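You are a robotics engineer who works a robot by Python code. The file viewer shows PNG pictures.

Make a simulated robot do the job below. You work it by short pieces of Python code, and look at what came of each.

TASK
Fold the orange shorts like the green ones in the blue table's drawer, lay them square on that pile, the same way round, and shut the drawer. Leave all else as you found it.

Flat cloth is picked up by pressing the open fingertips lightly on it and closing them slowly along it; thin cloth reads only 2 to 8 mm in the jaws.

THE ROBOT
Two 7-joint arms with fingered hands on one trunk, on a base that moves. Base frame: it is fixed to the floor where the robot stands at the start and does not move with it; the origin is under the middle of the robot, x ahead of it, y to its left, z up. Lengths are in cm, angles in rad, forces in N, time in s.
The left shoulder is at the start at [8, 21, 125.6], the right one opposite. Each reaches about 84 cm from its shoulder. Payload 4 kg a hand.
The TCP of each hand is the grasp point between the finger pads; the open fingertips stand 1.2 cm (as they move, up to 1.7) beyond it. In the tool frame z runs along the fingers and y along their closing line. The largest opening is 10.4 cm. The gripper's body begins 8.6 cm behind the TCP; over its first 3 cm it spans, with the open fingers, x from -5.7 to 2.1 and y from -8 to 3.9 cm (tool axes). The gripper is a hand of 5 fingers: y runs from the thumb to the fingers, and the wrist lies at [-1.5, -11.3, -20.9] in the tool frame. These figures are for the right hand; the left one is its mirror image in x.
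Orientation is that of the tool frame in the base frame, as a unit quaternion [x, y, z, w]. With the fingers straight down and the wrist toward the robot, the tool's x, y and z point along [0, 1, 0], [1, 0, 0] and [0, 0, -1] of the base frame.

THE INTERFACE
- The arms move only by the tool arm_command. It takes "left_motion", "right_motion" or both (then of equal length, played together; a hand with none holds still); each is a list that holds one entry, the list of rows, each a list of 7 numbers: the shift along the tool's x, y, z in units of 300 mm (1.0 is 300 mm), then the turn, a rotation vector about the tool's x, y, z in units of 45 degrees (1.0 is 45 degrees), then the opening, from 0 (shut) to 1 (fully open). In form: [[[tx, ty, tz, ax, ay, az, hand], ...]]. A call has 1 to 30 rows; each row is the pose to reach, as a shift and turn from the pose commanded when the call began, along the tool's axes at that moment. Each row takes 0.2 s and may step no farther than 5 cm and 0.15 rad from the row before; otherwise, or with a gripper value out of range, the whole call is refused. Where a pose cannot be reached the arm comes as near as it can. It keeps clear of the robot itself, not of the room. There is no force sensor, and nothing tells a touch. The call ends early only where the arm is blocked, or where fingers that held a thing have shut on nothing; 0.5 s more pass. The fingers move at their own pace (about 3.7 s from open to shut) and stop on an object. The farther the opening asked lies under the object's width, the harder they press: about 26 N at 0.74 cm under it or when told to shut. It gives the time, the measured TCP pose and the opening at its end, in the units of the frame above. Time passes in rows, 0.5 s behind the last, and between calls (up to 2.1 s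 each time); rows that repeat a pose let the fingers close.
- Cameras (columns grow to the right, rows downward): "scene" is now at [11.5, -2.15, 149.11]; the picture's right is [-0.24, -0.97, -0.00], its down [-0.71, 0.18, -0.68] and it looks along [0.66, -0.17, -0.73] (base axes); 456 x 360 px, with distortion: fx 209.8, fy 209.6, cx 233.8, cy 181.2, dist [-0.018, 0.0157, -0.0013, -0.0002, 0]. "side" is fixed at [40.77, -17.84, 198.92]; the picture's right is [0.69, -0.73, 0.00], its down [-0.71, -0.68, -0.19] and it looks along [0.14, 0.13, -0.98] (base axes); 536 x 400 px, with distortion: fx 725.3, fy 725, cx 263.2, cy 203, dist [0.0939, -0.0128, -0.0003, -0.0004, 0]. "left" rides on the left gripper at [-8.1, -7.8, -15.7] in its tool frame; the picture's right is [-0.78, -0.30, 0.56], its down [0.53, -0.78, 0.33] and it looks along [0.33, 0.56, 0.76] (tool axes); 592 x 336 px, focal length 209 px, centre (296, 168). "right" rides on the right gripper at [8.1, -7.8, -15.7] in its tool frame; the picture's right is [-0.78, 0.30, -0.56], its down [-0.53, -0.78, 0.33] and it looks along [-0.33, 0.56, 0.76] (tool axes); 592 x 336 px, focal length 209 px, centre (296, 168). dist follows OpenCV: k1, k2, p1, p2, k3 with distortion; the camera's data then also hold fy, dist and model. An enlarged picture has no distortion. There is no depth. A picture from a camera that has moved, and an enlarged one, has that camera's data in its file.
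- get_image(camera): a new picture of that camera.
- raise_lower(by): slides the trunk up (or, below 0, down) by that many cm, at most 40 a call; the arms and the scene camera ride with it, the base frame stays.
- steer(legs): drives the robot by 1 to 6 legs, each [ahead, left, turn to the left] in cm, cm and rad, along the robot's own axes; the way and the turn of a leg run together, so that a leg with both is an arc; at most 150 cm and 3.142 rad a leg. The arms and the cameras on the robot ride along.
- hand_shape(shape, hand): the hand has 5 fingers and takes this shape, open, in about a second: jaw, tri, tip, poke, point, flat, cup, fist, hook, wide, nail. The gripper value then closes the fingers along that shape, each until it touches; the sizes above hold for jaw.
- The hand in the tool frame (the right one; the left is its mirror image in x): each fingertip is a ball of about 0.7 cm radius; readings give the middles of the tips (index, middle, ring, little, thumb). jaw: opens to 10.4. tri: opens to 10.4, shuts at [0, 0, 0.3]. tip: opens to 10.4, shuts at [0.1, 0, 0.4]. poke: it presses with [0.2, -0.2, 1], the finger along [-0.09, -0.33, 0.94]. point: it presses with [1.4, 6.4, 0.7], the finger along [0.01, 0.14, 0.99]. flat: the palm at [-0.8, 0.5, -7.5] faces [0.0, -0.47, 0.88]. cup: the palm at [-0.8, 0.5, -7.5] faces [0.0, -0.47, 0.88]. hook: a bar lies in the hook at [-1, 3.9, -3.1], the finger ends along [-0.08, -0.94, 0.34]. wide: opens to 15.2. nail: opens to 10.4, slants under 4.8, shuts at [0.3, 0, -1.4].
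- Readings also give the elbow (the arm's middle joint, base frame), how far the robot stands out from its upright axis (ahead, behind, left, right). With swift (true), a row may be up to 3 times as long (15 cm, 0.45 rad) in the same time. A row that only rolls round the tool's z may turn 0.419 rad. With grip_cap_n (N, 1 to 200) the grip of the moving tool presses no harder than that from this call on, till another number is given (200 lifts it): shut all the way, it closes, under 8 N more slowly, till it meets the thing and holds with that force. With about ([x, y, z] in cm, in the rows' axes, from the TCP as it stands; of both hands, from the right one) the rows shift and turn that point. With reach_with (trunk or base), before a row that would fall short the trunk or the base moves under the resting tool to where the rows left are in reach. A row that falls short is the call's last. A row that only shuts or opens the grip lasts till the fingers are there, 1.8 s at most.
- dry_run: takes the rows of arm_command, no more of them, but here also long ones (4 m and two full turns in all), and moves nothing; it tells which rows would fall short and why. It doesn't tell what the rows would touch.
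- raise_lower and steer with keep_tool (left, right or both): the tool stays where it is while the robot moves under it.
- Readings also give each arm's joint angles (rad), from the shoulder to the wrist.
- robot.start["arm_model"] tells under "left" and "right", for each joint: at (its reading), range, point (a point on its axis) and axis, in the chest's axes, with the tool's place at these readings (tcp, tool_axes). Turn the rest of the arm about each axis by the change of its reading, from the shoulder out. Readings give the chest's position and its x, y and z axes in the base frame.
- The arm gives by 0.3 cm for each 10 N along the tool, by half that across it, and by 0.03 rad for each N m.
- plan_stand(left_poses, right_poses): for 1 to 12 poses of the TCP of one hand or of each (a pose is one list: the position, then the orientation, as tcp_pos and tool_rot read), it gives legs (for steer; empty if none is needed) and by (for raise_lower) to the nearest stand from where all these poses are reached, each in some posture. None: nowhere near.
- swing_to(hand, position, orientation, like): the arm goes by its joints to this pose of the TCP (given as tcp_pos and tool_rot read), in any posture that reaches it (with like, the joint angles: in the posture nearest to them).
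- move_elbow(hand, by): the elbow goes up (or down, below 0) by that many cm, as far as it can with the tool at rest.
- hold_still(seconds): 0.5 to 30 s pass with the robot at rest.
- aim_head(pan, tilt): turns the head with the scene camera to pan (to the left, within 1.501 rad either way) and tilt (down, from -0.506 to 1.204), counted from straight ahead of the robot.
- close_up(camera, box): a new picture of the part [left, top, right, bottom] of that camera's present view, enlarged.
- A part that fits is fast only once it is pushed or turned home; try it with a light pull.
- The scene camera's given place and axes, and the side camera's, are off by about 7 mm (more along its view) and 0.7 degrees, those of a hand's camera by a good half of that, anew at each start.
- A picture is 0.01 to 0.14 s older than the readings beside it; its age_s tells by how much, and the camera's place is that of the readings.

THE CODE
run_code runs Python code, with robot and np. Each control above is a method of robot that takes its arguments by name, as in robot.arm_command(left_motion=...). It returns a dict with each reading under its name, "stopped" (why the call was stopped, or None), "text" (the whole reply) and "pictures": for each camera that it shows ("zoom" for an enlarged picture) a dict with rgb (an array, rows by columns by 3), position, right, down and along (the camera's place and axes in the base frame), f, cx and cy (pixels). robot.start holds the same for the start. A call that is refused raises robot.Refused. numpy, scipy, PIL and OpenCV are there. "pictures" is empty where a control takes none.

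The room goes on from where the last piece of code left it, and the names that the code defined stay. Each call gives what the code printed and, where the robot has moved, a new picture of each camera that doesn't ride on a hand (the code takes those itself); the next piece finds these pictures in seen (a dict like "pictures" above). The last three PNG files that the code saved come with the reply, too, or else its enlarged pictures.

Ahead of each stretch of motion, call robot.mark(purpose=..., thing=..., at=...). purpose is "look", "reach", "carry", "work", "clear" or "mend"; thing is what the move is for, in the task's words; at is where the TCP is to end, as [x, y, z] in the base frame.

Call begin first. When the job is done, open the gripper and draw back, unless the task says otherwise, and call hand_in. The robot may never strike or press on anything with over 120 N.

Request:
begin()

```text
The code runs in /workdir/runs/start0.
t: 0.0
left_tcp_pos: [43.66, 13.21, 94.39]
left_tool_rot: [0.707, 0.707, -0.001, -0.001]
left_width: 10.37
left_shape: jaw
left_fingertips: [[-0.62, 5.85, 0.29], [1.19, 5.9, 0.37], [2.81, 5.97, -0.05], [4.31, 5.7, -1.95], [-0.03, -5.94, 0.22]]
left_joint angles: [-0.099, 0.145, -0.164, 2.079, -0.138, -1.593, 0.223]
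left_elbow: [10.4, 21.1, 95.6]
right_tcp_pos: [34.97, -24.61, 101.81]
right_tool_rot: [0.707, 0.708, 0.0, 0.0]
right_width: 10.37
right_shape: jaw
right_fingertips: [[0.63, 5.79, 0.26], [-1.11, 5.86, 0.43], [-2.85, 5.88, -0.02], [-4.29, 5.66, -1.9], [0.03, -5.9, 0.14]]
right_joint angles: [1.487, 0.515, -1.3, 2.452, 0.539, -1.82, 0.295]
right_elbow: [7.3, -35.4, 99.2]
trunk travel left (down, up): [-63.1, 20.9]
robot x, y, heading: [-0.2, -0.04, 0.0]
stands out: [51.0, 27.0, 28.0, 42.0]
chest position: [0.19, -0.07, 125.59]
chest axes: [[1.0, 0.0, -0.0015], [0.0, 1.0, 0.0005], [0.0015, -0.0005, 1.0]]
head pan, tilt: [-0.246, 0.819]
at 0 s; pictures: scene, side
```

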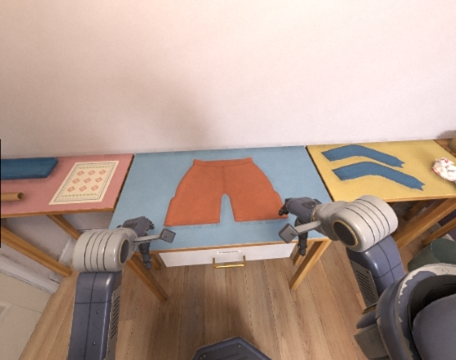

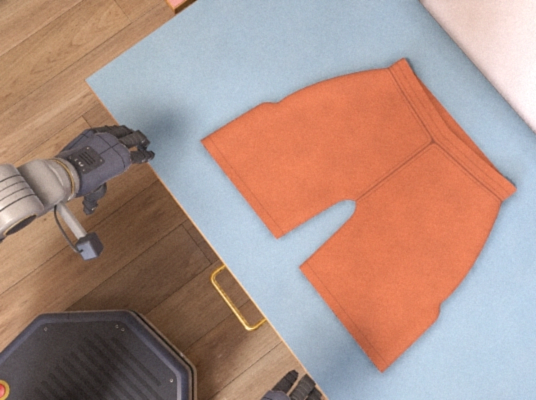

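```python
import pprint
s=robot.start
for k,v in s.items():
    if k not in('pictures','text'): print(k, v)
for k,p in s['pictures'].items():
    print(k,{a:(b if a!='rgb' else b.shape) for a,b in p.items()})
r=robot.close_up(camera='scene',box=[100,130,340,310])
print({a:(b if a!='rgb' else b.shape) for a,b in r['pictures']['zoom'].items()})
```

```text
stopped None
t 0.0
left_tcp_pos [43.66, 13.21, 94.39]
left_tool_rot [0.707, 0.707, -0.001, -0.001]
left_width 10.37
left_shape jaw
left_fingertips [[-0.62, 5.85, 0.29], [1.19, 5.9, 0.37], [2.81, 5.97, -0.05], [4.31, 5.7, -1.95], [-0.03, -5.94, 0.22]]
left_joint angles [-0.099, 0.145, -0.164, 2.079, -0.138, -1.593, 0.223]
left_elbow [10.4, 21.1, 95.6]
right_tcp_pos [34.97, -24.61, 101.81]
right_tool_rot [0.707, 0.708, 0.0, 0.0]
right_width 10.37
right_shape jaw
right_fingertips [[0.63, 5.79, 0.26], [-1.11, 5.86, 0.43], [-2.85, 5.88, -0.02], [-4.29, 5.66, -1.9], [0.03, -5.9, 0.14]]
right_joint angles [1.487, 0.515, -1.3, 2.452, 0.539, -1.82, 0.295]
right_elbow [7.3, -35.4, 99.2]
trunk travel left (down, up) [-63.1, 20.9]
robot x, y, heading [-0.2, -0.04, 0.0]
stands out [51.0, 27.0, 28.0, 42.0]
chest position [0.19, -0.07, 125.59]
chest axes [[1.0, 0.0, -0.0015], [0.0, 1.0, 0.0005], [0.0015, -0.0005, 1.0]]
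head pan, tilt [-0.246, 0.819]
arm_model {'left': {'at': [-0.09983, 0.14504, -0.16493, 2.07816, -0.1384, -1.59418, 0.2234], 'range': [[-1.8675, 1.8675], [-1.15192, 2.16421], [-2.56563, 2.56563], [0.03491, 2.56563], [-2.86234, 2.86234], [-2.00713, 2.00713], [-3.00197, 3.00197]], 'point': [[7.8, 21.07, 7.01], [7.81, 21.07, 0.01], [9.12, 20.93, -8.89], [10.26, 21.14, -29.96], [16.41, 19.3, -22.54], [31.99, 14.8, -10.16], [36.21, 14.8, -15.75]], 'axis': [[-0.0015, 0.0005, 1.0], [-0.0997, -0.995, 0.0004], [-0.1454, 0.0149, 0.9893], [-0.2599, -0.9653, -0.0236], [-0.7637, 0.2205, -0.6068], [-0.176, -0.9754, -0.133], [-0.6032, 0.0001, 0.7976]], 'slides': [False, False, False, False, False, False, False], 'tcp': [43.37, 13.3, -31.07], 'tool_axes': [[-0.0007, 1.0, -0.0006], [1.0, 0.0007, 0.0017], [0.0017, -0.0006, -1.0]]}, 'right': {'at': [1.48632, 0.51417, -1.2994, 2.45289, 0.53896, -1.82003, 0.29444], 'range': [[-1.8675, 1.8675], [-1.15192, 2.16421], [-2.56563, 2.56563], [0.03491, 2.56563], [-2.86234, 2.86234], [-2.00713, 2.00713], [-3.00197, 3.00197]], 'point': [[7.8, -20.93, 7.03], [7.81, -20.93, 0.03], [8.19, -25.35, -7.8], [7.13, -35.35, -26.35], [11.23, -31.78, -18.18], [23.25, -26.01, -2.74], [27.48, -26.01, -8.32]], 'axis': [[0.0015, -0.0005, -1.0], [-0.9964, -0.0844, -0.0015], [0.0428, -0.4905, -0.8704], [-0.197, -0.8582, 0.4739], [0.5895, 0.2826, 0.7568], [0.233, -0.9565, 0.1757], [0.6041, 0.0008, -0.7969]], 'slides': [False, False, False, False, False, False, False], 'tcp': [34.66, -24.5, -23.63], 'tool_axes': [[-0.0018, 1.0, -0.0004], [1.0, 0.0018, 0.0029], [0.0029, -0.0004, -1.0]]}}
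scene {'position': array([ 11.5 ,  -2.15, 149.11]), 'right': array([-2.433e-01, -9.699e-01, -1.000e-04]), 'down': array([-0.7096,  0.1781, -0.6817]), 'along': array([ 0.6612, -0.1658, -0.7316]), 'f': 209.8, 'cx': 233.8, 'cy': 181.2, 'fy': 209.6, 'dist': array([-0.018 ,  0.0157, -0.0013, -0.0002,  0.    ]), 'model': 'radial', 'age_s': 0.079, 'rgb': (360, 456, 3)}
right {'position': array([ 27.24, -16.43, 117.52]), 'right': array([ 0.297 , -0.7774,  0.5545]), 'down': array([-0.7767, -0.5345, -0.3332]), 'along': array([ 0.5553, -0.3317, -0.7626]), 'f': 208.9, 'cx': 296.0, 'cy': 168.0, 'age_s': 0.08, 'rgb': (336, 592, 3)}
left {'position': array([ 35.86,   5.24, 110.04]), 'right': array([-0.2974, -0.7748, -0.5579]), 'down': array([-0.7772,  0.5358, -0.3299]), 'along': array([ 0.5545,  0.3356, -0.7616]), 'f': 208.9, 'cx': 296.0, 'cy': 168.0, 'age_s': 0.093, 'rgb': (336, 592, 3)}
side {'position': array([ 40.77, -17.84, 198.92]), 'right': array([ 0.6874, -0.7262,  0.    ]), 'down': array([-0.7134, -0.6753, -0.187 ]), 'along': array([ 0.1358,  0.1285, -0.9824]), 'f': 725.3, 'cx': 263.2, 'cy': 203.0, 'fy': 725.0, 'dist': array([ 0.0939, -0.0128, -0.0003, -0.0004,  0.    ]), 'model': 'radial', 'age_s': 0.093, 'rgb': (400, 536, 3)}
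{'position': array([ 11.5 ,  -2.15, 149.11]), 'right': array([-2.433e-01, -9.699e-01, -1.000e-04]), 'down': array([-0.7096,  0.1781, -0.6817]), 'along': array([ 0.6612, -0.1658, -0.7316]), 'f': 396.2, 'cx': 253.9, 'cy': 105.5, 'age_s': 0.079, 'rgb': (360, 456, 3)}
at 0 s; pictures: 002_zoom.png
```

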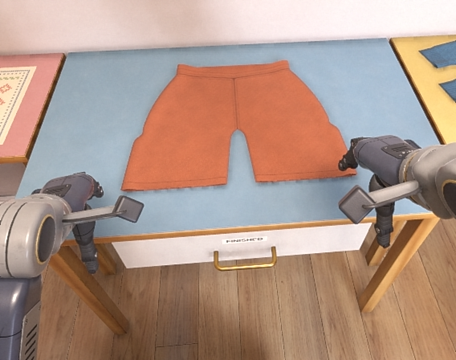

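```python
import cv2
from PIL import Image
from scipy.spatial.transform import Rotation as Rot
np.set_printoptions(precision=2,suppress=True,linewidth=150)
def K_of(p): 
    return np.array([[p['f'],0,p['cx']],[0,p.get('fy',p['f']),p['cy']],[0,0,1.]])
def ray(p,uv):
    d=p.get('dist',None)
    xy=cv2.undistortPoints(np.array([[uv]],float),K_of(p),None if d is None else np.array(d,float))[0,0]
    v=xy[0]*np.array(p['right'])+xy[1]*np.array(p['down'])+np.array(p['along'])
    return np.array(p['position'],float),v/np.linalg.norm(v)
def bp(p,uv,z):
    o,v=ray(p,uv); return o+v*(z-o[2])/v[2]
def proj(p,X):
    X=np.atleast_2d(np.array(X,float))-p['position']
    c=np.stack([X@p['right'],X@p['down'],X@p['along']],1)
    d=p.get('dist',None)
    uv,_=cv2.projectPoints(c,np.zeros(3),np.zeros(3),K_of(p),np.zeros(5) if d is None else np.array(d,float))
    return uv[:,0]
def tri(*obs):
    A=np.zeros((3,3));b=np.zeros(3);rs=[]
    for p,uv in obs:
        o,v=ray(p,uv);M=np.eye(3)-np.outer(v,v);A+=M;b+=M@o;rs.append((o,M))
    X=np.linalg.solve(A,b)
    return X,[round(float(np.linalg.norm(M@(X-o))),2) for o,M in rs]
def save(p,name,scale=1):
    im=Image.fromarray(p['rgb'] if isinstance(p,dict) else p)
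    if scale!=1: im=im.resize((int(im.width*scale),int(im.height*scale)),Image.BICUBIC)
    im.save(name)
def pic(cam):
    return robot.get_image(camera=cam)['pictures'][cam]
def zoom(cam,box):
    return robot.close_up(camera=cam,box=box)['pictures']['zoom']
S0=robot.start['pictures']
save(S0['left'],'l.png',2);save(S0['right'],'r.png',2);save(S0['side'],'s.png',2)
```

```text
at 0 s; pictures: l.png, r.png, s.png
```

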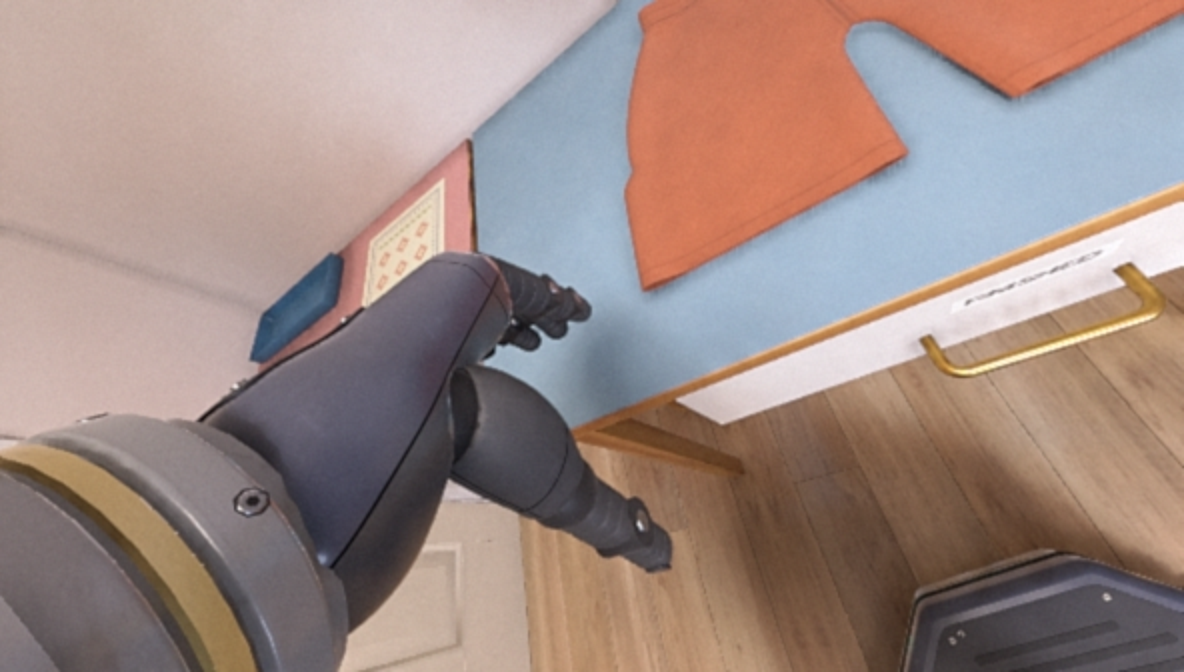

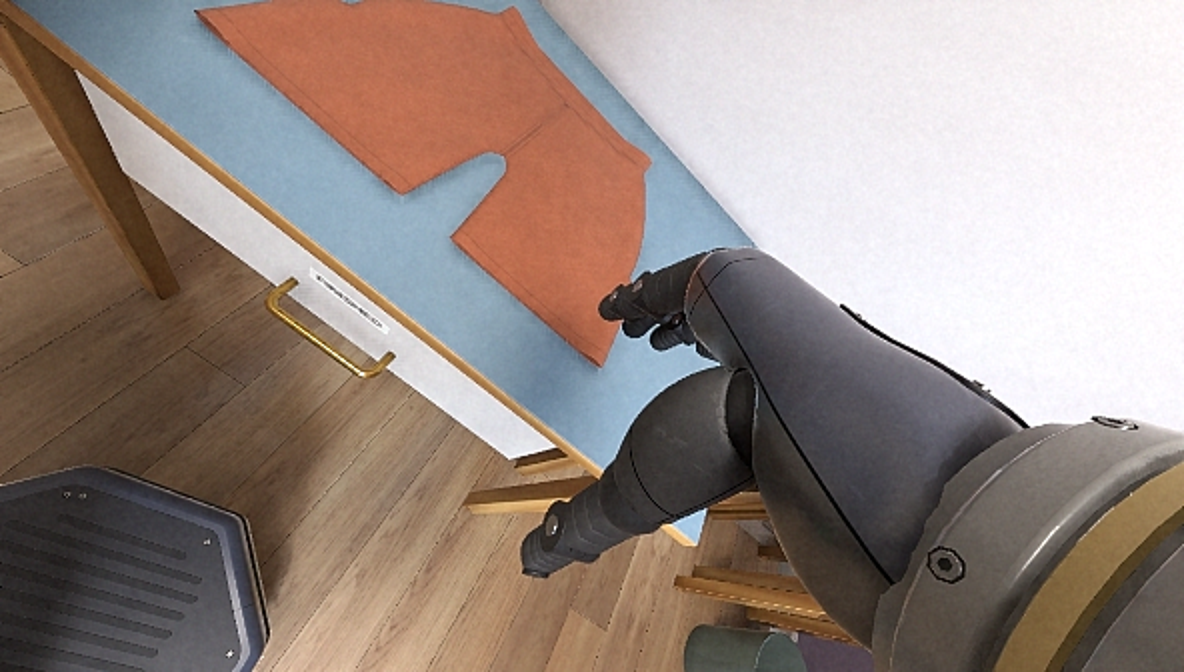

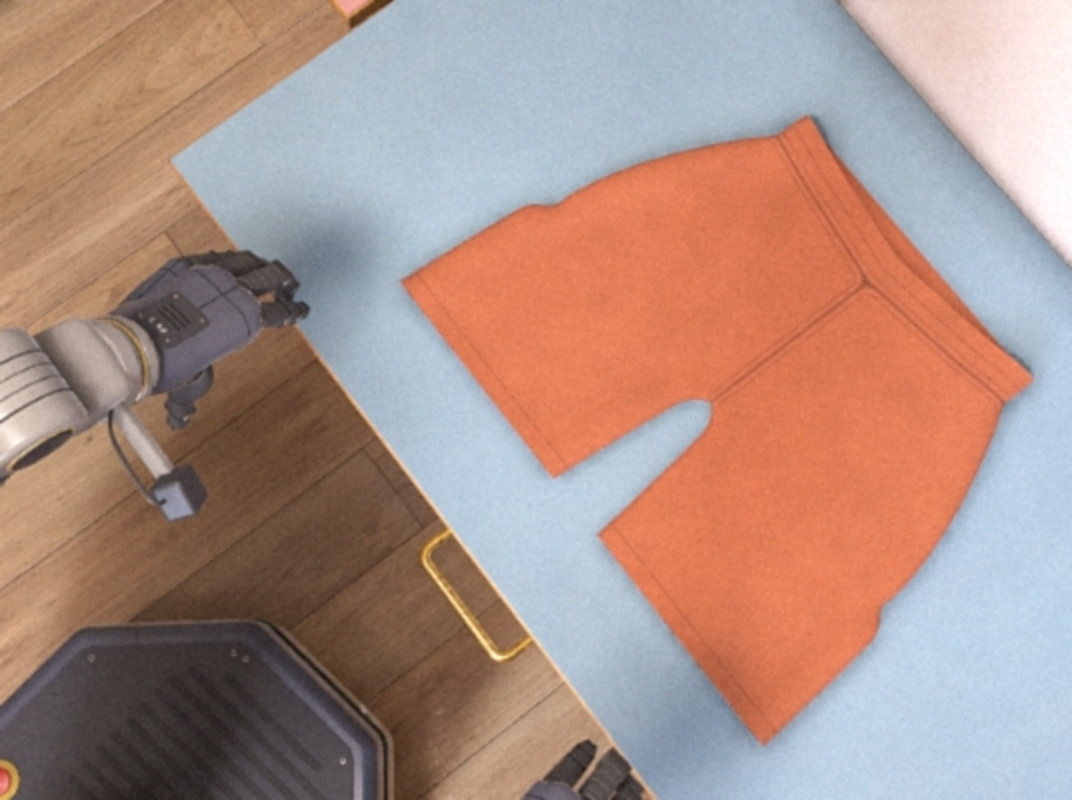

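```python
def T(**k): return tri(*[(S0[c],(np.array(v)/2)) for c,v in k.items()])
pts=dict(LO=dict(side=(402,282),left=(645,291),right=(195,12)),
LI=dict(side=(555,477),left=(907,153),right=(403,194)),
RI=dict(side=(599,537),left=(1013,97),right=(451,238)),
RO=dict(side=(764,744),right=(601,367)),
WL=dict(side=(809,116),right=(514,7)),
WR=dict(side=(1033,379),right=(651,161)),
crotch=dict(side=(708,403),right=(501,155),left=(857,24)),
HL=dict(side=(427,556),left=(955,373),right=(270,303)),
HR=dict(side=(501,657),left=(1158,310),right=(368,375)),
HLb=dict(left=(927,341),right=(294,282)),
HRb=dict(left=(1122,269),right=(390,356)),
DL=dict(left=(722,424),right=(122,172)),
)
for k,v in pts.items(): print(k,*T(**v))
za=zoom('scene',[150,230,300,290]); save(za,'a.png',2)
zb=zoom('side',[180,240,300,340]); save(zb,'b.png',2)
zc=zoom('scene',[100,130,340,320]); save(zc,'c.png',2)
```

```text
LO [57.42 11.95 81.78] [0.3, 0.38, 0.13]
LI [54.45 -8.24 81.44] [0.12, 0.15, 0.24]
RI [ 53.48 -14.03  81.33] [0.29, 0.25, 0.19]
RO [ 50.25 -34.34  82.01] [0.15, 0.15]
WL [91.21 -2.89 82.77] [0.05, 0.05]
WR [ 86.85 -30.72  82.3 ] [0.23, 0.23]
crotch [ 67.43 -13.14  81.36] [0.06, 0.2, 0.24]
HL [42.85 -3.87 70.42] [0.16, 0.12, 0.09]
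HR [ 41.09 -14.76  70.24] [0.25, 0.15, 0.22]
HLb [46.05 -3.99 70.06] [0.08, 0.08]
HRb [ 44.39 -15.6   69.74] [0.06, 0.06]
DL [48.79 14.3  66.24] [0.07, 0.07]
at 0 s; pictures: a.png, b.png, c.png
```

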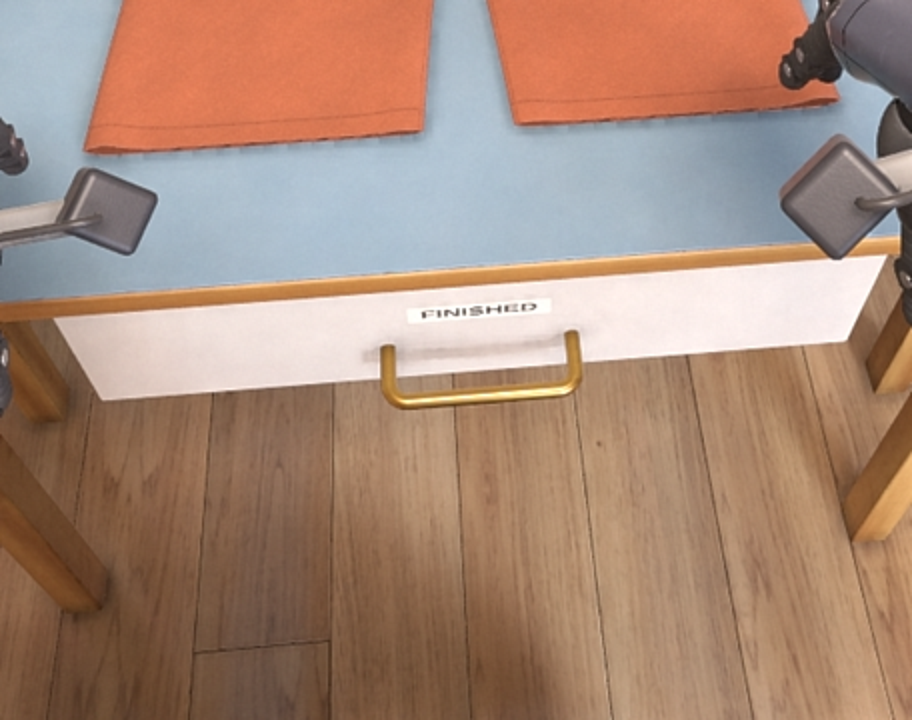

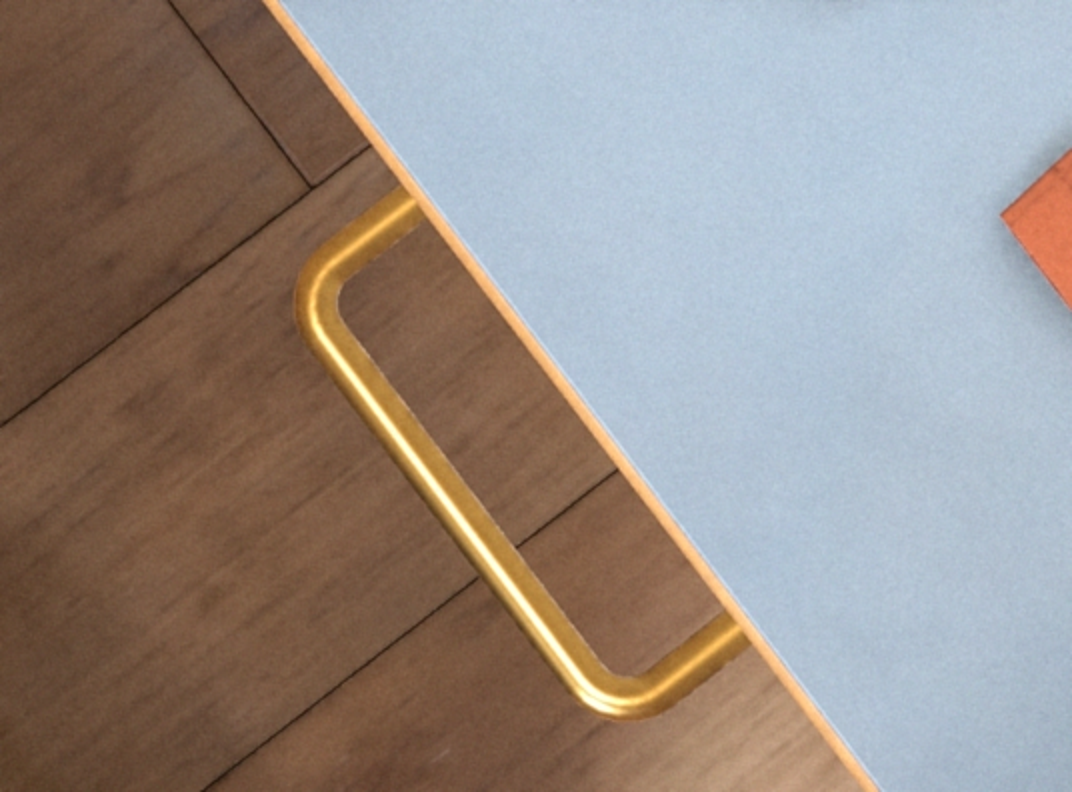

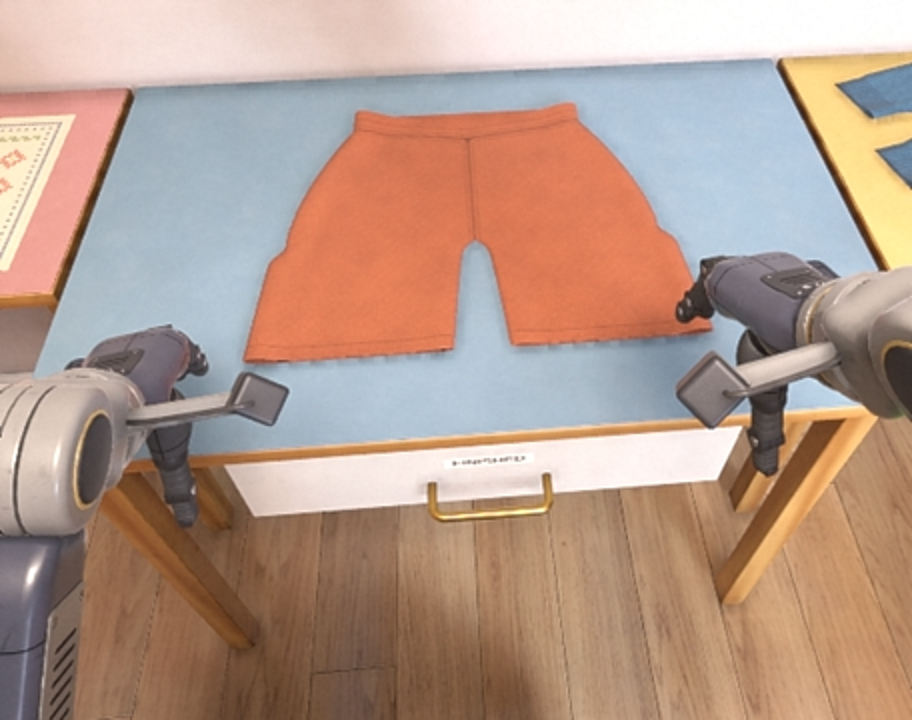

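```python
zl=zoom('left',[432,105,592,205]); save(zl,'a.png',2)
zr=zoom('right',[90,110,250,210]); save(zr,'b.png',2)
for z in (zl,zr): print({a:(b if a!='rgb' else b.shape) for a,b in z.items()})
for uv in [(0,399),(0,250),(130,399),(268,399),(0,0)]:
    print(uv,bp(S0['side'],uv,72))
print(tri((S0['side'],(130,311)),(S0['left'],(525,275)),(S0['right'],(47,233))))
print(tri((S0['side'],(194,367)),(S0['right'],(123,258))))
print(bp(S0['side'],(86,80),81))
```

```text
{'position': array([ 35.86,   5.24, 110.04]), 'right': array([-0.3 , -0.77, -0.56]), 'down': array([-0.78,  0.54, -0.33]), 'along': array([ 0.55,  0.34, -0.76]), 'f': 702.0, 'cx': -402.6, 'cy': 211.7, 'age_s': 0.093, 'rgb': (336, 592, 3)}
{'position': array([ 27.24, -16.43, 117.52]), 'right': array([ 0.3 , -0.78,  0.55]), 'down': array([-0.78, -0.53, -0.33]), 'along': array([ 0.56, -0.33, -0.76]), 'f': 702.0, 'cx': 719.4, 'cy': 194.9, 'age_s': 0.08, 'rgb': (336, 592, 3)}
(0, 399) [ 4.05  7.73 72.  ]
(0, 250) [20.83 26.26 72.  ]
(130, 399) [18.61 -8.04 72.  ]
(268, 399) [ 34.47 -24.93  72.  ]
(0, 0) [52.64 60.22 72.  ]
(array([28.42, -0.11, 66.56]), [3.34, 3.0, 3.2])
(array([ 25.41, -10.4 ,  22.91]), [0.37, 0.37])
[51.84 34.   81.  ]
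at 0 s; pictures: a.png, b.png
```

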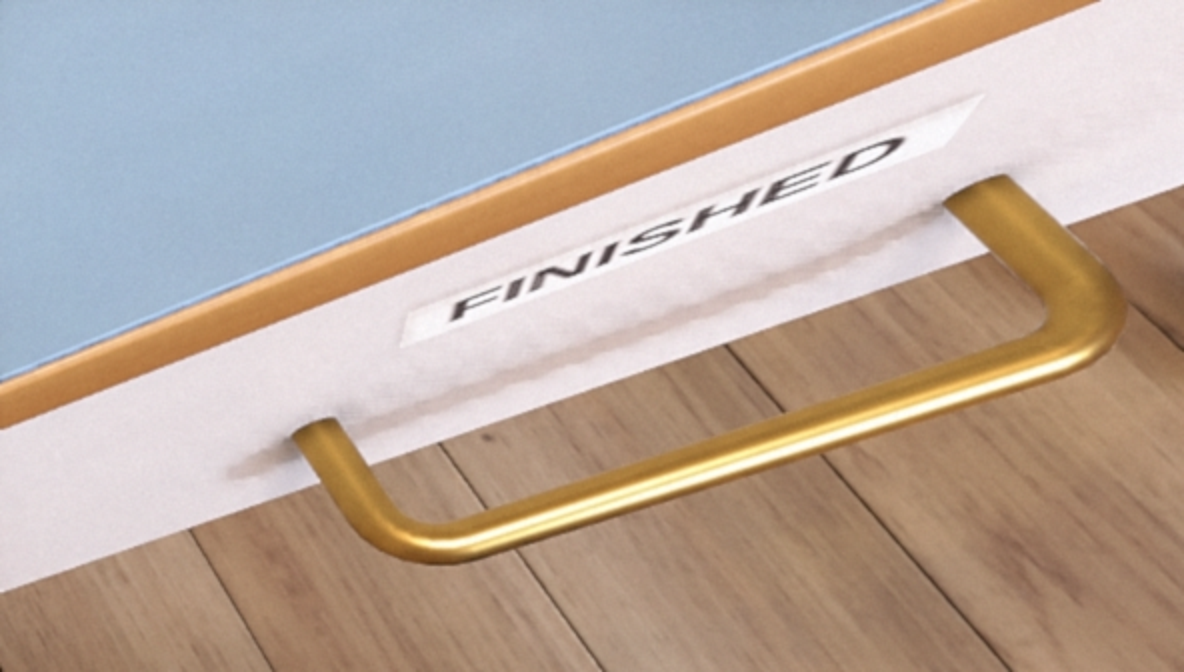

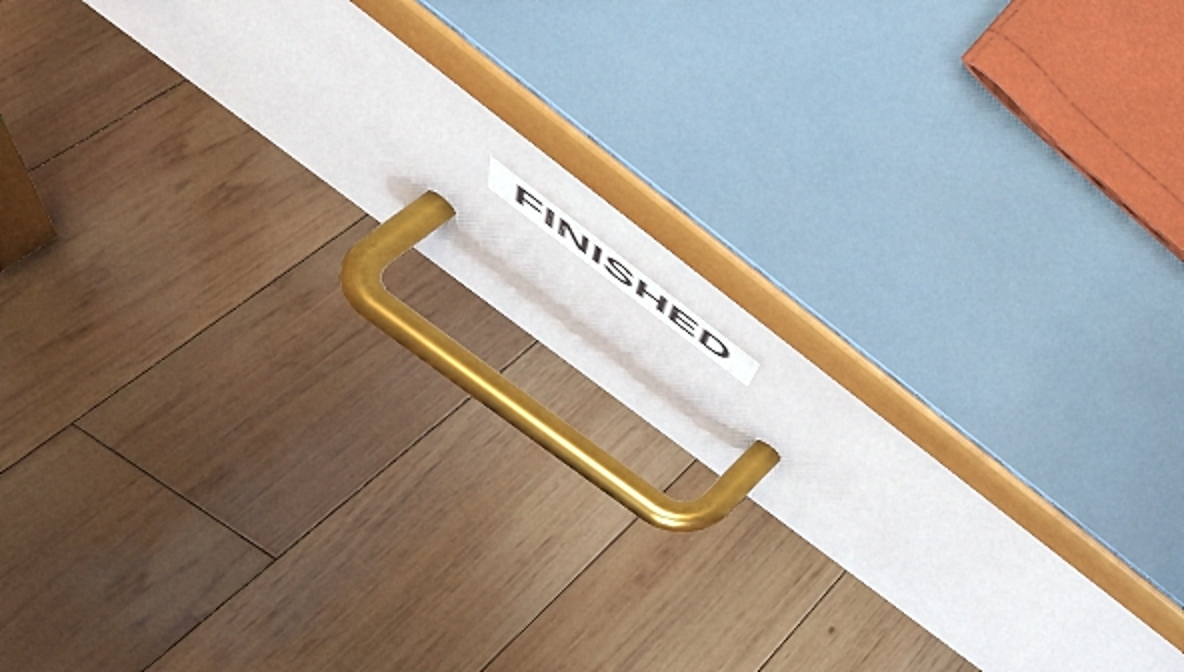

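```python
Z={}
Z['side1']=zoom('side',[180,40,536,400]); save(Z['side1'],'a.png',2)
Z['scene1']=zoom('scene',[155,140,305,240]); save(Z['scene1'],'b.png',2)
Z['right1']=zoom('right',[80,0,400,190]); save(Z['right1'],'c.png',2)
```

```text
at 0 s; pictures: a.png, b.png, c.png
```

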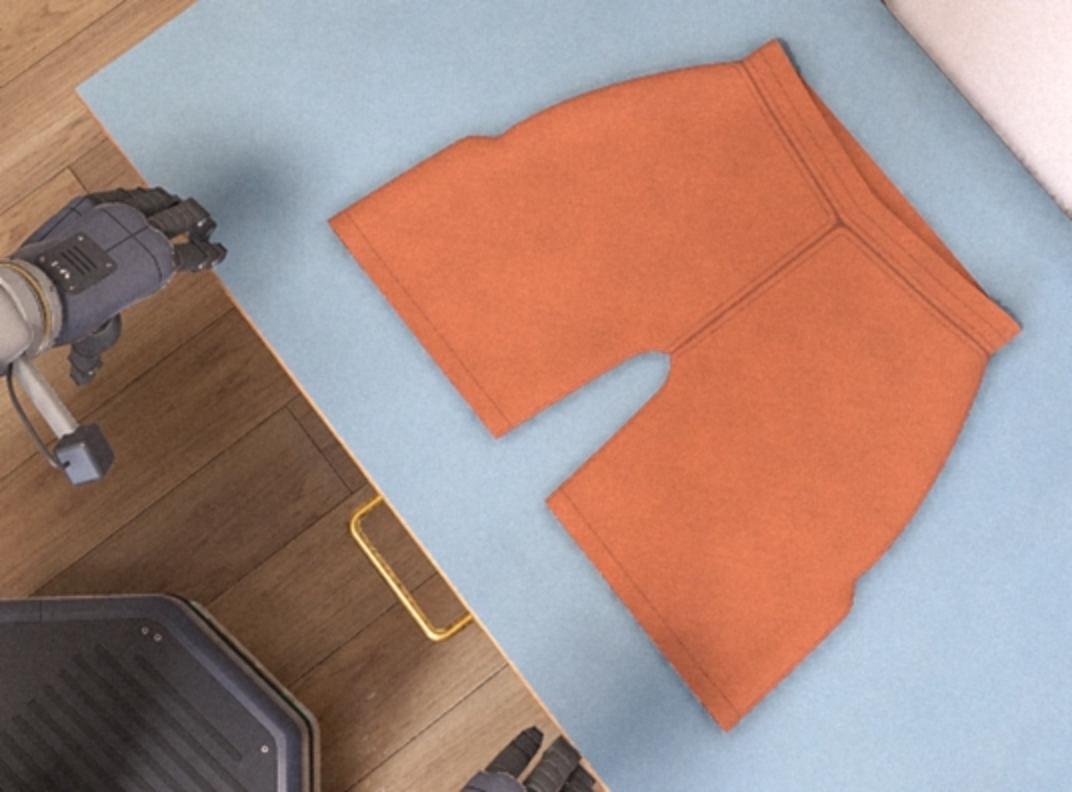

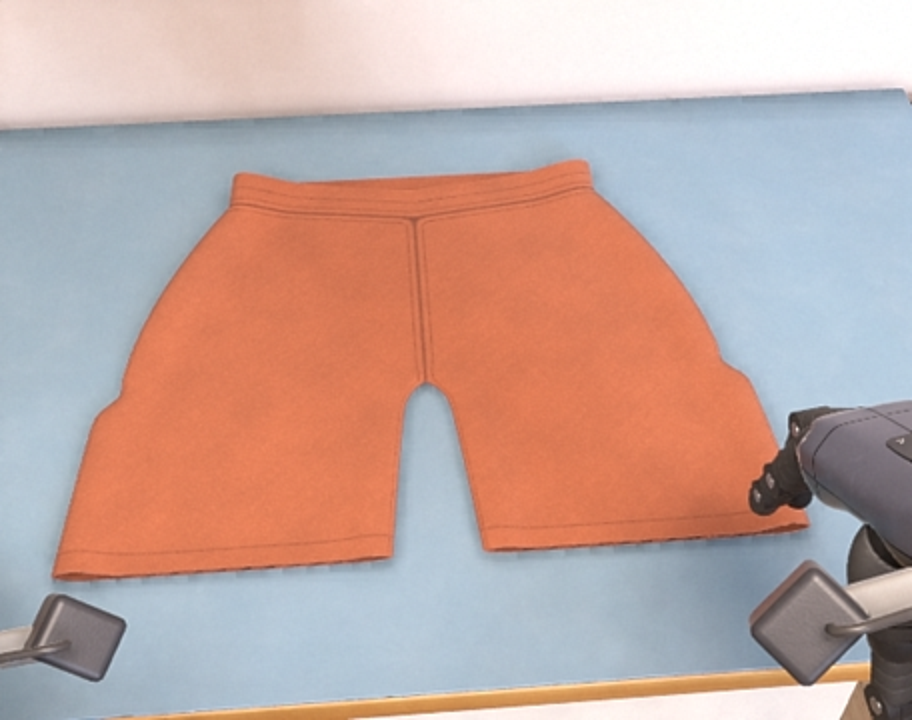

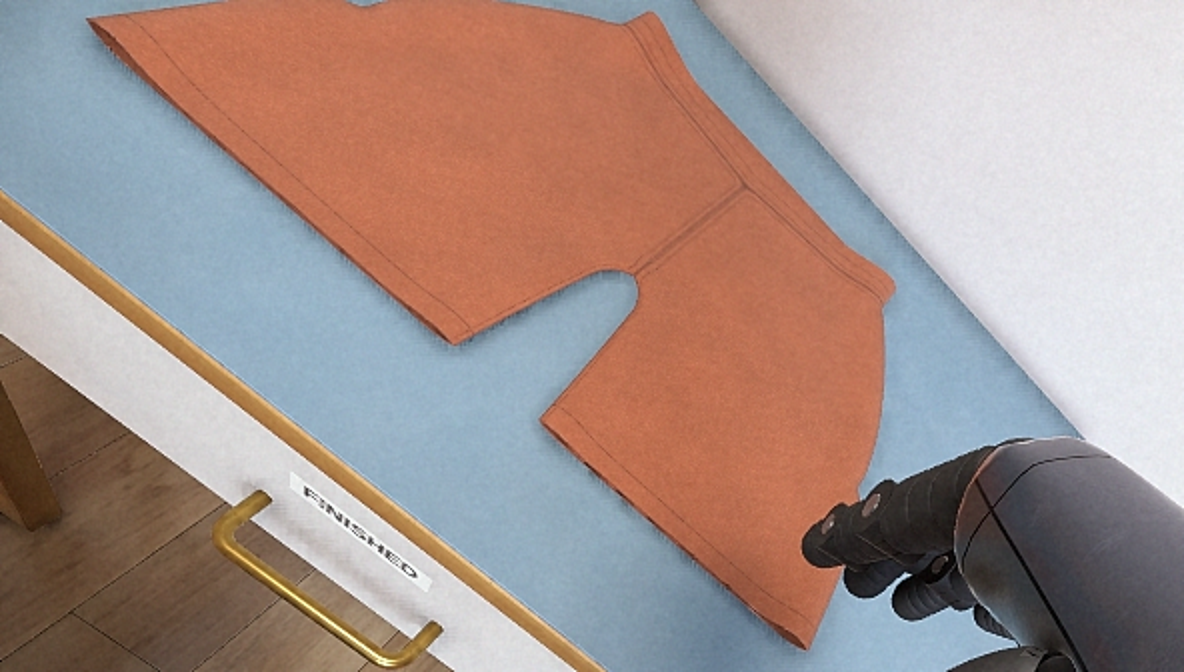

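```python
from scipy.optimize import least_squares
def corr(p,c):
    # c: 3 shift (camera axes), 3 rotvec (camera axes)
    R=np.stack([p['right'],p['down'],p['along']],1)
    R2=R@Rot.from_rotvec(c[3:]).as_matrix()
    q=dict(p);q['position']=np.array(p['position'])+R@c[:3];q['right'],q['down'],q['along']=R2.T
    return q
OBS=[]
def ob(name,cam,p,uv,s=2): OBS.append((name,cam,p,np.array(uv,float)/s))
for n,uv in dict(LO=(328,221),LI=(497,438),RI=(546,501),RO=(726,731),WL=(778,39),WR=(1022,327),CR=(669,354),WM=(839,224)).items(): ob(n,'side',Z['side1'],uv)
for n,uv in dict(LO=(53,577),LI=(392,557),RI=(484,550),RO=(809,526),WL=(236,174),WR=(586,160),CR=(425,381),WM=(415,221)).items(): ob(n,'scene',Z['scene1'],uv)
for n,uv in dict(LO=(87,18),LI=(457,345),RI=(540,419),RO=(808,650),WL=(652,12),CR=(635,276),WM=(744,187)).items(): ob(n,'right',Z['right1'],uv)
for n,uv in dict(LO=(645,291),LI=(907,153),RI=(1013,97),CR=(857,24),DL=(722,424)).items(): ob(n,'left',S0['left'],uv)
for n,uv in dict(HLb=(313,429),HRb=(975,190),lTL=(407,312),lBL=(400,347),lTR=(986,94),lBR=(947,145)).items(): ob(n,'left',zl,uv)
for n,uv in dict(HLb=(443,203),HRb=(767,451),lTL=(490,156),lBL=(489,187),lTR=(760,364),lBR=(750,386),F1=(276,558),F2=(74,424)).items(): ob(n,'right',zr,uv)
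for n,uv in dict(HLb=(388,348),HRb=(571,333),lTL=(406,309),lBL=(408,324),lTR=(551,297),lBR=(549,313),DL=(103,401),DR=(846,340),F1=(330,640),F2=(194,653)).items(): ob(n,'scene',za,uv)
ob('DR','right',S0['right'],(511,460))
ob('F1','side',zb,(312,187))
def BA(OBS,known={},extra=None):
    cams=['scene','side','left','right']
    names=sorted({o[0] for o in OBS}-set(known))
    X0=[tri(*[(o[2],o[3]) for o in OBS if o[0]==n])[0] for n in names]
    sig={'scene':[.4,.4,.7,.007,.007,.007],'side':[.4,.4,.7,.007,.007,.007],'left':[.25,.25,.4,.004,.004,.004],'right':[.25,.25,.4,.004,.004,.004]}
    def un(x):
        C={c:x[6*i:6*i+6] for i,c in enumerate(cams)};P=dict(zip(names,x[24:].reshape(-1,3)));P.update(known);return C,P
    def f(x):
        C,P=un(x);r=[]
        for n,c,p,uv in OBS:
            d=np.linalg.norm(P[n]-p['position'])
            s=max(0.7,0.08*p['f']/d)
            r+=list((proj(corr(p,C[c]),P[n])[0]-uv)/s)
        for c in cams: r+=list(C[c]/sig[c])
        if extra: r+=list(extra(P))
        return np.array(r)
    sol=least_squares(f,np.r_[np.zeros(24),np.ravel(X0)],loss='soft_l1',x_scale='jac')
    C,P=un(sol.x);return C,P,sol
def ex(P):
    return [P['F1'][2]/.2,P['F2'][2]/.2,(P['HLb'][2]-P['HRb'][2])/.05,(P['DL'][2]-P['DR'][2])/.1,(P['LO'][2]-P['RO'][2])/.15,(P['WL'][2]-P['WR'][2])/.15,(P['LO'][2]-P['WL'][2])/.3]
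CC,P,sol=BA(OBS,extra=ex)
print(np.sqrt(np.mean(sol.fun**2)),np.abs(sol.fun).max())
for c in CC: print(c,CC[c][:3],np.degrees(CC[c][3:]))
for n in P: print(n,P[n])
d=P['DL']-P['DR'];print('yaw',np.arctan2(-d[0],d[1]),np.linalg.norm(d))
```

```text
0.5283902163976063 2.4758017029477517
scene [ 0.73 -0.99 -0.17] [ 0.04  0.13 -0.64]
side [ 0.07 -0.1   0.24] [ 0.03  0.27 -0.07]
left [-0.13  0.1  -0.18] [ 0.02 -0.15  0.05]
right [-0.16  0.08  0.4 ] [-0.28  0.08  0.  ]
CR [ 68.43 -13.61  80.41]
DL [49.38 14.85 64.45]
DR [ 41.69 -35.04  64.45]
F1 [47.13  6.15  0.01]
F2 [49.24 19.85  0.  ]
HLb [46.52 -4.12 69.13]
HRb [ 44.67 -15.91  69.14]
LI [55.   -8.53 80.37]
LO [58.04 12.14 80.93]
RI [ 54.03 -14.26  80.51]
RO [ 50.72 -34.93  80.9 ]
WL [92.56 -3.   81.38]
WM [ 84.94 -16.17  80.3 ]
WR [ 87.95 -31.35  81.34]
lBL [46.26 -5.59 72.62]
lBR [ 44.86 -14.43  72.7 ]
lTL [46.27 -5.56 74.62]
lTR [ 44.89 -14.42  74.64]
yaw -0.15308620396889622 50.479453480176225
at 0 s; pictures: none, as the robot has not moved
```

```python
YAW=-0.154
U=np.array([np.cos(YAW),np.sin(YAW),0]);V=np.array([-np.sin(YAW),np.cos(YAW),0]);W=np.array([0,0,1.])
O=np.array([45.57,-10.05,0]); RT=np.stack([U,V,W],1)
def t2b(p): return O+np.array(p,float)@RT.T
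def b2t(p): return (np.array(p,float)-O)@RT
def cp(p,cam): return corr(p,CC[cam])
for n in P: print(n,b2t(P[n]))
for p,c,uvs in [(zl,'left',[(520,532),(1000,368)]),(zr,'right',[(400,326),(640,497)]),(za,'scene',[(420,401),(560,390)]),(zb,'side',[(350,373),(570,660)])]:
    print(c,[b2t(bp(cp(p,c),np.array(uv)/2,69.13)) for uv in uvs])
print('edge')
for z in (79.5,80,80.5):
  print(z)
  for p,c,uvs in [(zl,'left',[(0,381),(930,3)]),(zr,'right',[(420,0),(1183,615)]),(za,'scene',[(100,296),(800,243)]),(zb,'side',[(283,0),(879,790)])]:
    print(c,[b2t(bp(cp(p,c),np.array(uv)/2,z)) for uv in uvs])
print('corner',b2t(bp(cp(S0['side'],'side'),(86,80),80)),b2t(bp(cp(S0['side'],'side'),(480,73),80)),b2t(bp(cp(zc,'scene'),(388,30),80)),b2t(bp(cp(zc,'scene'),(67,44),80)))
print('robot',b2t([-0.2,-0.04,0]))
```

```text
CR [23.13 -0.01 80.41]
DL [-0.05 25.19 64.45]
DR [ -0.   -25.29  64.45]
F1 [-0.94 16.25  0.01]
F2 [-0.96 30.11  0.  ]
HLb [ 0.03  6.01 69.13]
HRb [ 0.01 -5.93 69.14]
LI [ 9.09  2.95 80.37]
LO [ 8.92 23.84 80.93]
RI [ 9.01 -2.86 80.51]
RO [  8.9  -23.79  80.9 ]
WL [45.35 14.17 81.38]
WM [39.84 -0.01 80.3 ]
WR [ 45.15 -14.55  81.34]
lBL [ 0.    4.51 72.62]
lBR [-0.02 -4.44 72.7 ]
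lTL [ 0.    4.54 74.62]
lTR [-0.   -4.42 74.64]
left [array([-3.75,  3.88, 69.13]), array([-3.51, -4.2 , 69.13])]
right [array([-3.64,  3.97, 69.13]), array([-3.56, -4.16, 69.13])]
scene [array([-3.56,  4.06, 69.13]), array([-3.59, -4.81, 69.13])]
side [array([-3.63,  3.83, 69.13]), array([-3.59, -4.22, 69.13])]
edge
79.5
left [array([ 0.04, 12.02, 79.5 ]), array([ 0.08, -2.31, 79.5 ])]
right [array([ 0.09,  6.83, 79.5 ]), array([ -0.16, -18.11,  79.5 ])]
scene [array([ 0.02, 22.03, 79.5 ]), array([  0.02, -19.32,  79.5 ])]
side [array([-0.05,  9.89, 79.5 ]), array([ -0.2 , -10.46,  79.5 ])]
80
left [array([-0.16, 12.05, 80.  ]), array([-0.12, -2.05, 80.  ])]
right [array([-0.14,  6.61, 80.  ]), array([ -0.38, -17.99,  80.  ])]
scene [array([-0.22, 21.88, 80.  ]), array([ -0.22, -19.17,  80.  ])]
side [array([-0.07,  9.81, 80.  ]), array([ -0.21, -10.45,  80.  ])]
80.5
left [array([-0.36, 12.08, 80.5 ]), array([-0.32, -1.79, 80.5 ])]
right [array([-0.36,  6.4 , 80.5 ]), array([ -0.6 , -17.87,  80.5 ])]
scene [array([-0.46, 21.74, 80.5 ]), array([ -0.47, -19.02,  80.5 ])]
side [array([-0.08,  9.74, 80.5 ]), array([ -0.22, -10.44,  80.5 ])]
corner [ 0.07 44.54 80.  ] [54.07  4.44 80.  ] [ 53.8  -45.33  80.  ] [54.16 45.16 80.  ]
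robot [-46.76   2.87   0.  ]
at 0 s; pictures: none, as the robot has not moved
```

```python
robot.mark(purpose='look',thing="the blue table's drawer",at=[34.97,-24.61,101.81])
ST=robot.aim_head(pan=0.0,tilt=1.18)
print(ST['text'])
p=pic('scene'); save(p,'a.png',2)
```

```text
t: 1.2
left_tcp_pos: [43.68, 13.24, 94.39]
left_tool_rot: [0.707, 0.707, 0.0, -0.001]
left_width: 10.37
left_shape: jaw
left_fingertips: [[-0.62, 5.85, 0.29], [1.19, 5.9, 0.37], [2.81, 5.97, -0.05], [4.31, 5.7, -1.95], [-0.03, -5.94, 0.22]]
left_joint angles: [-0.099, 0.147, -0.164, 2.077, -0.138, -1.595, 0.222]
left_elbow: [10.4, 21.1, 95.6]
right_tcp_pos: [34.99, -24.59, 101.8]
right_tool_rot: [0.707, 0.708, 0.0, -0.001]
right_width: 10.37
right_shape: jaw
right_fingertips: [[0.63, 5.79, 0.26], [-1.11, 5.86, 0.43], [-2.85, 5.88, -0.02], [-4.29, 5.66, -1.9], [0.03, -5.9, 0.14]]
right_joint angles: [1.484, 0.515, -1.299, 2.452, 0.539, -1.82, 0.297]
right_elbow: [7.3, -35.4, 99.2]
trunk travel left (down, up): [-63.1, 20.9]
robot x, y, heading: [-0.2, -0.04, 0.0]
stands out: [51.0, 27.0, 28.0, 42.0]
chest position: [0.19, -0.06, 125.59]
chest axes: [[1.0, 0.0, -0.0015], [0.0, 1.0, 0.0005], [0.0015, -0.0005, 1.0]]
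head pan, tilt: [0.0, 1.182]
at 1 s; pictures: scene, side, a.png
```

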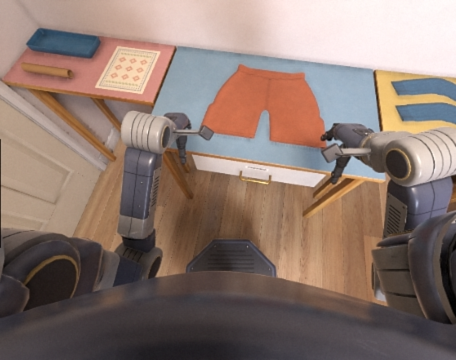

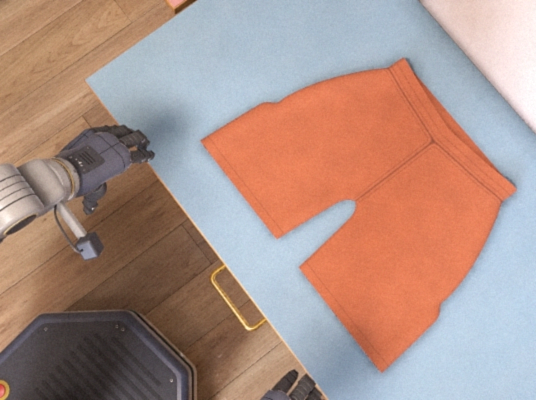

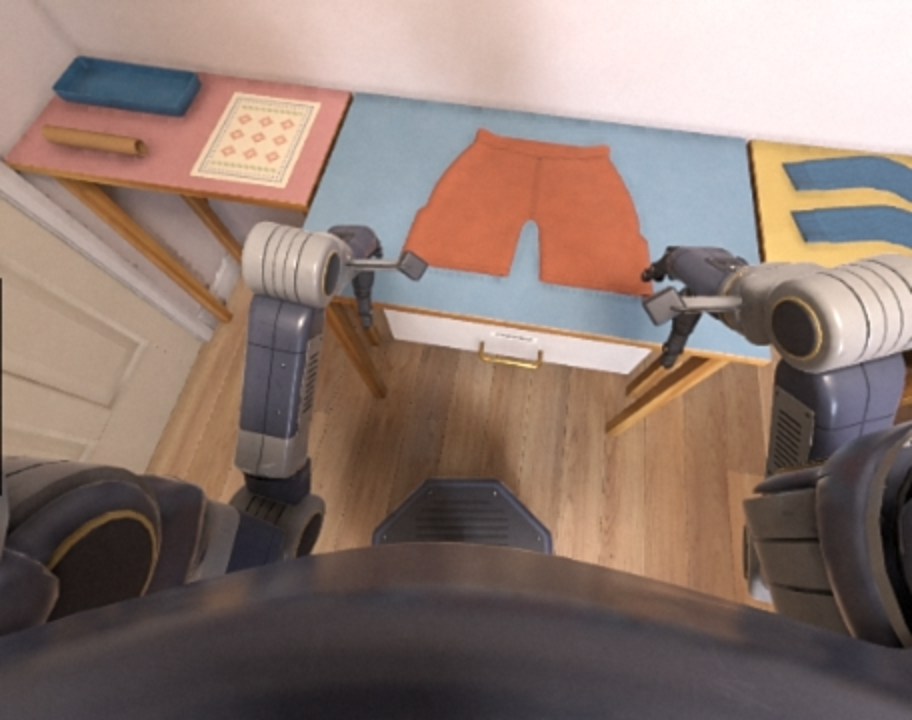

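```python
from scipy.spatial.transform import Slerp
WMAX=10.4
def pose_of(st,h): return np.array(st[h+'_tcp_pos'],float),Rot.from_quat(st[h+'_tool_rot'])
def row(p0,R0,p,R,w):
    return list(R0.inv().apply(np.array(p)-p0)/30)+list((R0.inv()*R).as_rotvec()/(np.pi/4))+[float(np.clip(w/WMAX,0,1))]
def Rt(y,z):
    # tool orientation from y and z given in table axes
    y=np.array(y,float);z=np.array(z,float);z/=np.linalg.norm(z);y=y-z*(y@z);y/=np.linalg.norm(y)
    return Rot.from_matrix(RT@np.stack([np.cross(y,z),y,z],1))
def Rpitch(a):
    a=np.radians(a);return Rt([np.sin(a),0,np.cos(a)],[np.cos(a),0,-np.sin(a)])
def dry(st,**hands):
    kw={}
    for h,L in hands.items():
        p0,R0=pose_of(st,h);kw[h+'_motion']=[[row(p0,R0,p,R,w) for p,R,w in L]]
    r=robot.dry_run(**kw);return r
Rh=Rpitch(50)
L=[(t2b([-12,1.3,76]),Rh,4),(t2b([-3.6,1.3,69.1]),Rh,4)]+[(t2b([-3.6-d,1.3,69.1]),Rh,4) for d in (5,10,15,20,25,30,35)]
r=dry(ST,right=L);print(r['text'])
print(r.keys())
```

```text
right hand would fall short: row 7, 8, 9 (row 7: the arm would meet the robot's body; short by 2.5 cm and 0.0 rad; no clear posture reaches the last pose from here; it does with the base 0.0 cm ahead and 20.0 to the left; with reach_with the robot looks for a place from which the rows are in reach)
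right fingertips at the last pose, as now bent (base frame): [[12.2, -3.0, 72.6], [12.1, -4.7, 72.6], [11.6, -6.3, 72.9], [10.0, -7.6, 74.2], [3.2, -2.2, 65.1]]
dict_keys(['stopped', 'text', 'right hand would fall short', 'right fingertips at the last pose, as now bent (base frame)', 'pictures'])
at 1 s; pictures: scene, side
```

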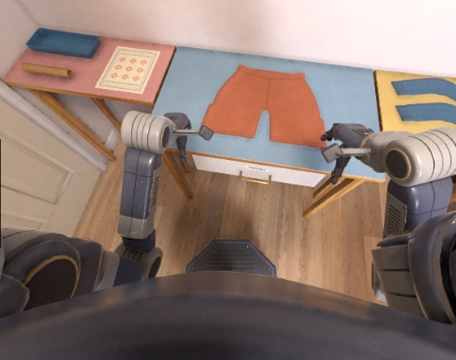

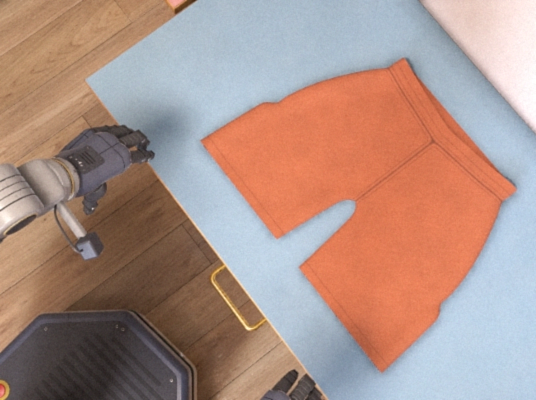

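```python
def Rb(y,z):
    y=np.array(y,float);z=np.array(z,float);z/=np.linalg.norm(z);y=y-z*(y@z);y/=np.linalg.norm(y)
    return Rot.from_matrix(np.stack([np.cross(y,z),y,z],1))
Rp=Rb([0,1,0],[0,0,-1])
for z in (62,70,78):
    L=[(np.array([30,-12,z+5.]),Rp,0)]+[(np.array([x,-3,z*1.]),Rp,0) for x in range(24,-22,-2)]
    r=dry(ST,right=L);print(z,r['text'].split('\n')[0])
Rp=Rb([-1,0,0],[0,0,-1])
print([x for x in range(24,-22,-2)])
```

```text
62 right hand would fall short: row 16, 17, 18, 19, 20, 21, 22, 23, 24 (row 16: the arm would meet the robot's body; short by 0.4 cm and 0.0 rad; no clear posture reaches the last pose from here; it does with the base 7.1 cm ahead and 7.1 to the left; with reach_with the robot looks for a place from which the rows are in reach)
70 right hand would fall short: row 16, 17, 18, 19, 20, 21, 22, 23, 24 (row 16: the arm would meet the robot's body; short by 0.5 cm and 0.0 rad; no clear posture reaches the last pose from here; it does with the base 10.0 cm ahead and 0.0 to the left; with reach_with the robot looks for a place from which the rows are in reach)
78 right hand would fall short: row 16, 17, 18, 19, 20, 21, 22, 23, 24 (row 16: the arm would meet the robot's body; short by 0.5 cm and 0.0 rad; no clear posture reaches the last pose from here; it does with the base 10.0 cm ahead and 0.0 to the left; with reach_with the robot looks for a place from which the rows are in reach)
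[24, 22, 20, 18, 16, 14, 12, 10, 8, 6, 4, 2, 0, -2, -4, -6, -8, -10, -12, -14, -16, -18, -20]
at 1 s; pictures: scene, side
```

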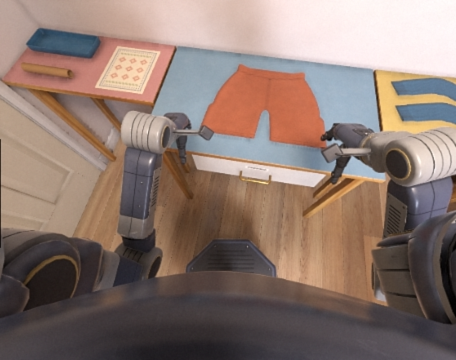

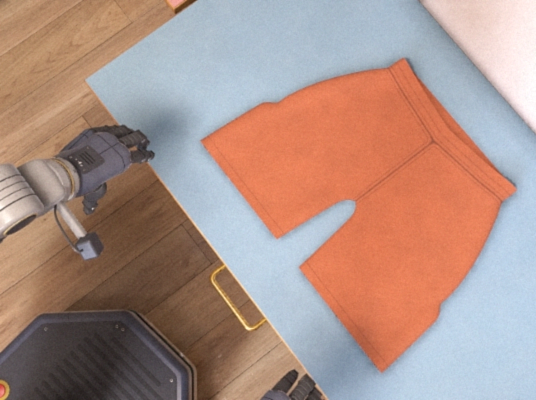

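```python
robot.mark(purpose='reach',thing="the drawer's handle",at=list(map(float,t2b([-3.6,1.3,69.1]))))
ST=robot.steer(legs=[[-10,0,-0.154]])
def brief(st):
    print('t',st.get('t'),'stopped',st.get('stopped'))
    for h in ('left','right'):
        p,R=pose_of(st,h);M=RT.T@R.as_matrix()
        print(h,'tcp(t)',b2t(p),'y',M[:,1],'z',M[:,2],'w',st[h+'_width'],'elbow(t)',b2t(st[h+'_elbow']),'q',st[h+'_joint angles'])
    xyh=st['robot x, y, heading'];print('base(t)',b2t([xyh[0],xyh[1],0])[:2],round(xyh[2]-YAW,3),'chest z',st['chest position'][2])
brief(ST)
L=[(t2b([-12,1.3,76]),Rh,4),(t2b([-3.6,1.3,69.1]),Rh,4)]+[(t2b([-3.6-d,1.3,69.1]),Rh,4) for d in (5,10,15,20,25,30,32,34,36)]
r=dry(ST,right=L);print(r['text'])
```

```text
t 3.0 stopped None
left tcp(t) [-12.79  15.3   94.37] y [ 1. -0. -0.] z [-0.  0. -1.] w 10.37 elbow(t) [-45.98  23.27  95.6 ] q [-0.099, 0.147, -0.164, 2.075, -0.138, -1.595, 0.222]
right tcp(t) [-21.55 -22.46 101.79] y [ 1.  0. -0.] z [-0.  0. -1.] w 10.37 elbow(t) [-49.25 -33.3   99.2 ] q [1.482, 0.515, -1.299, 2.45, 0.539, -1.82, 0.297]
base(t) [-56.49   2.59] 0.002 chest z 125.59
right hand would fall short: row 10, 11 (row 10: the arm would meet the robot's body; short by 0.8 cm and 0.0 rad; no clear posture reaches the last pose from here; it does with the base 0.0 cm ahead and 10.0 to the left; it does with the tool turned by [0.035, 0.262, 0.0] rad about the base axes; with reach_with the robot looks for a place from which the rows are in reach)
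right fingertips at the last pose, as now bent (base frame): [[11.3, -2.8, 72.6], [11.1, -4.5, 72.6], [10.6, -6.1, 72.9], [9.0, -7.4, 74.3], [2.3, -2.0, 65.2]]
at 3 s; pictures: scene, side
```

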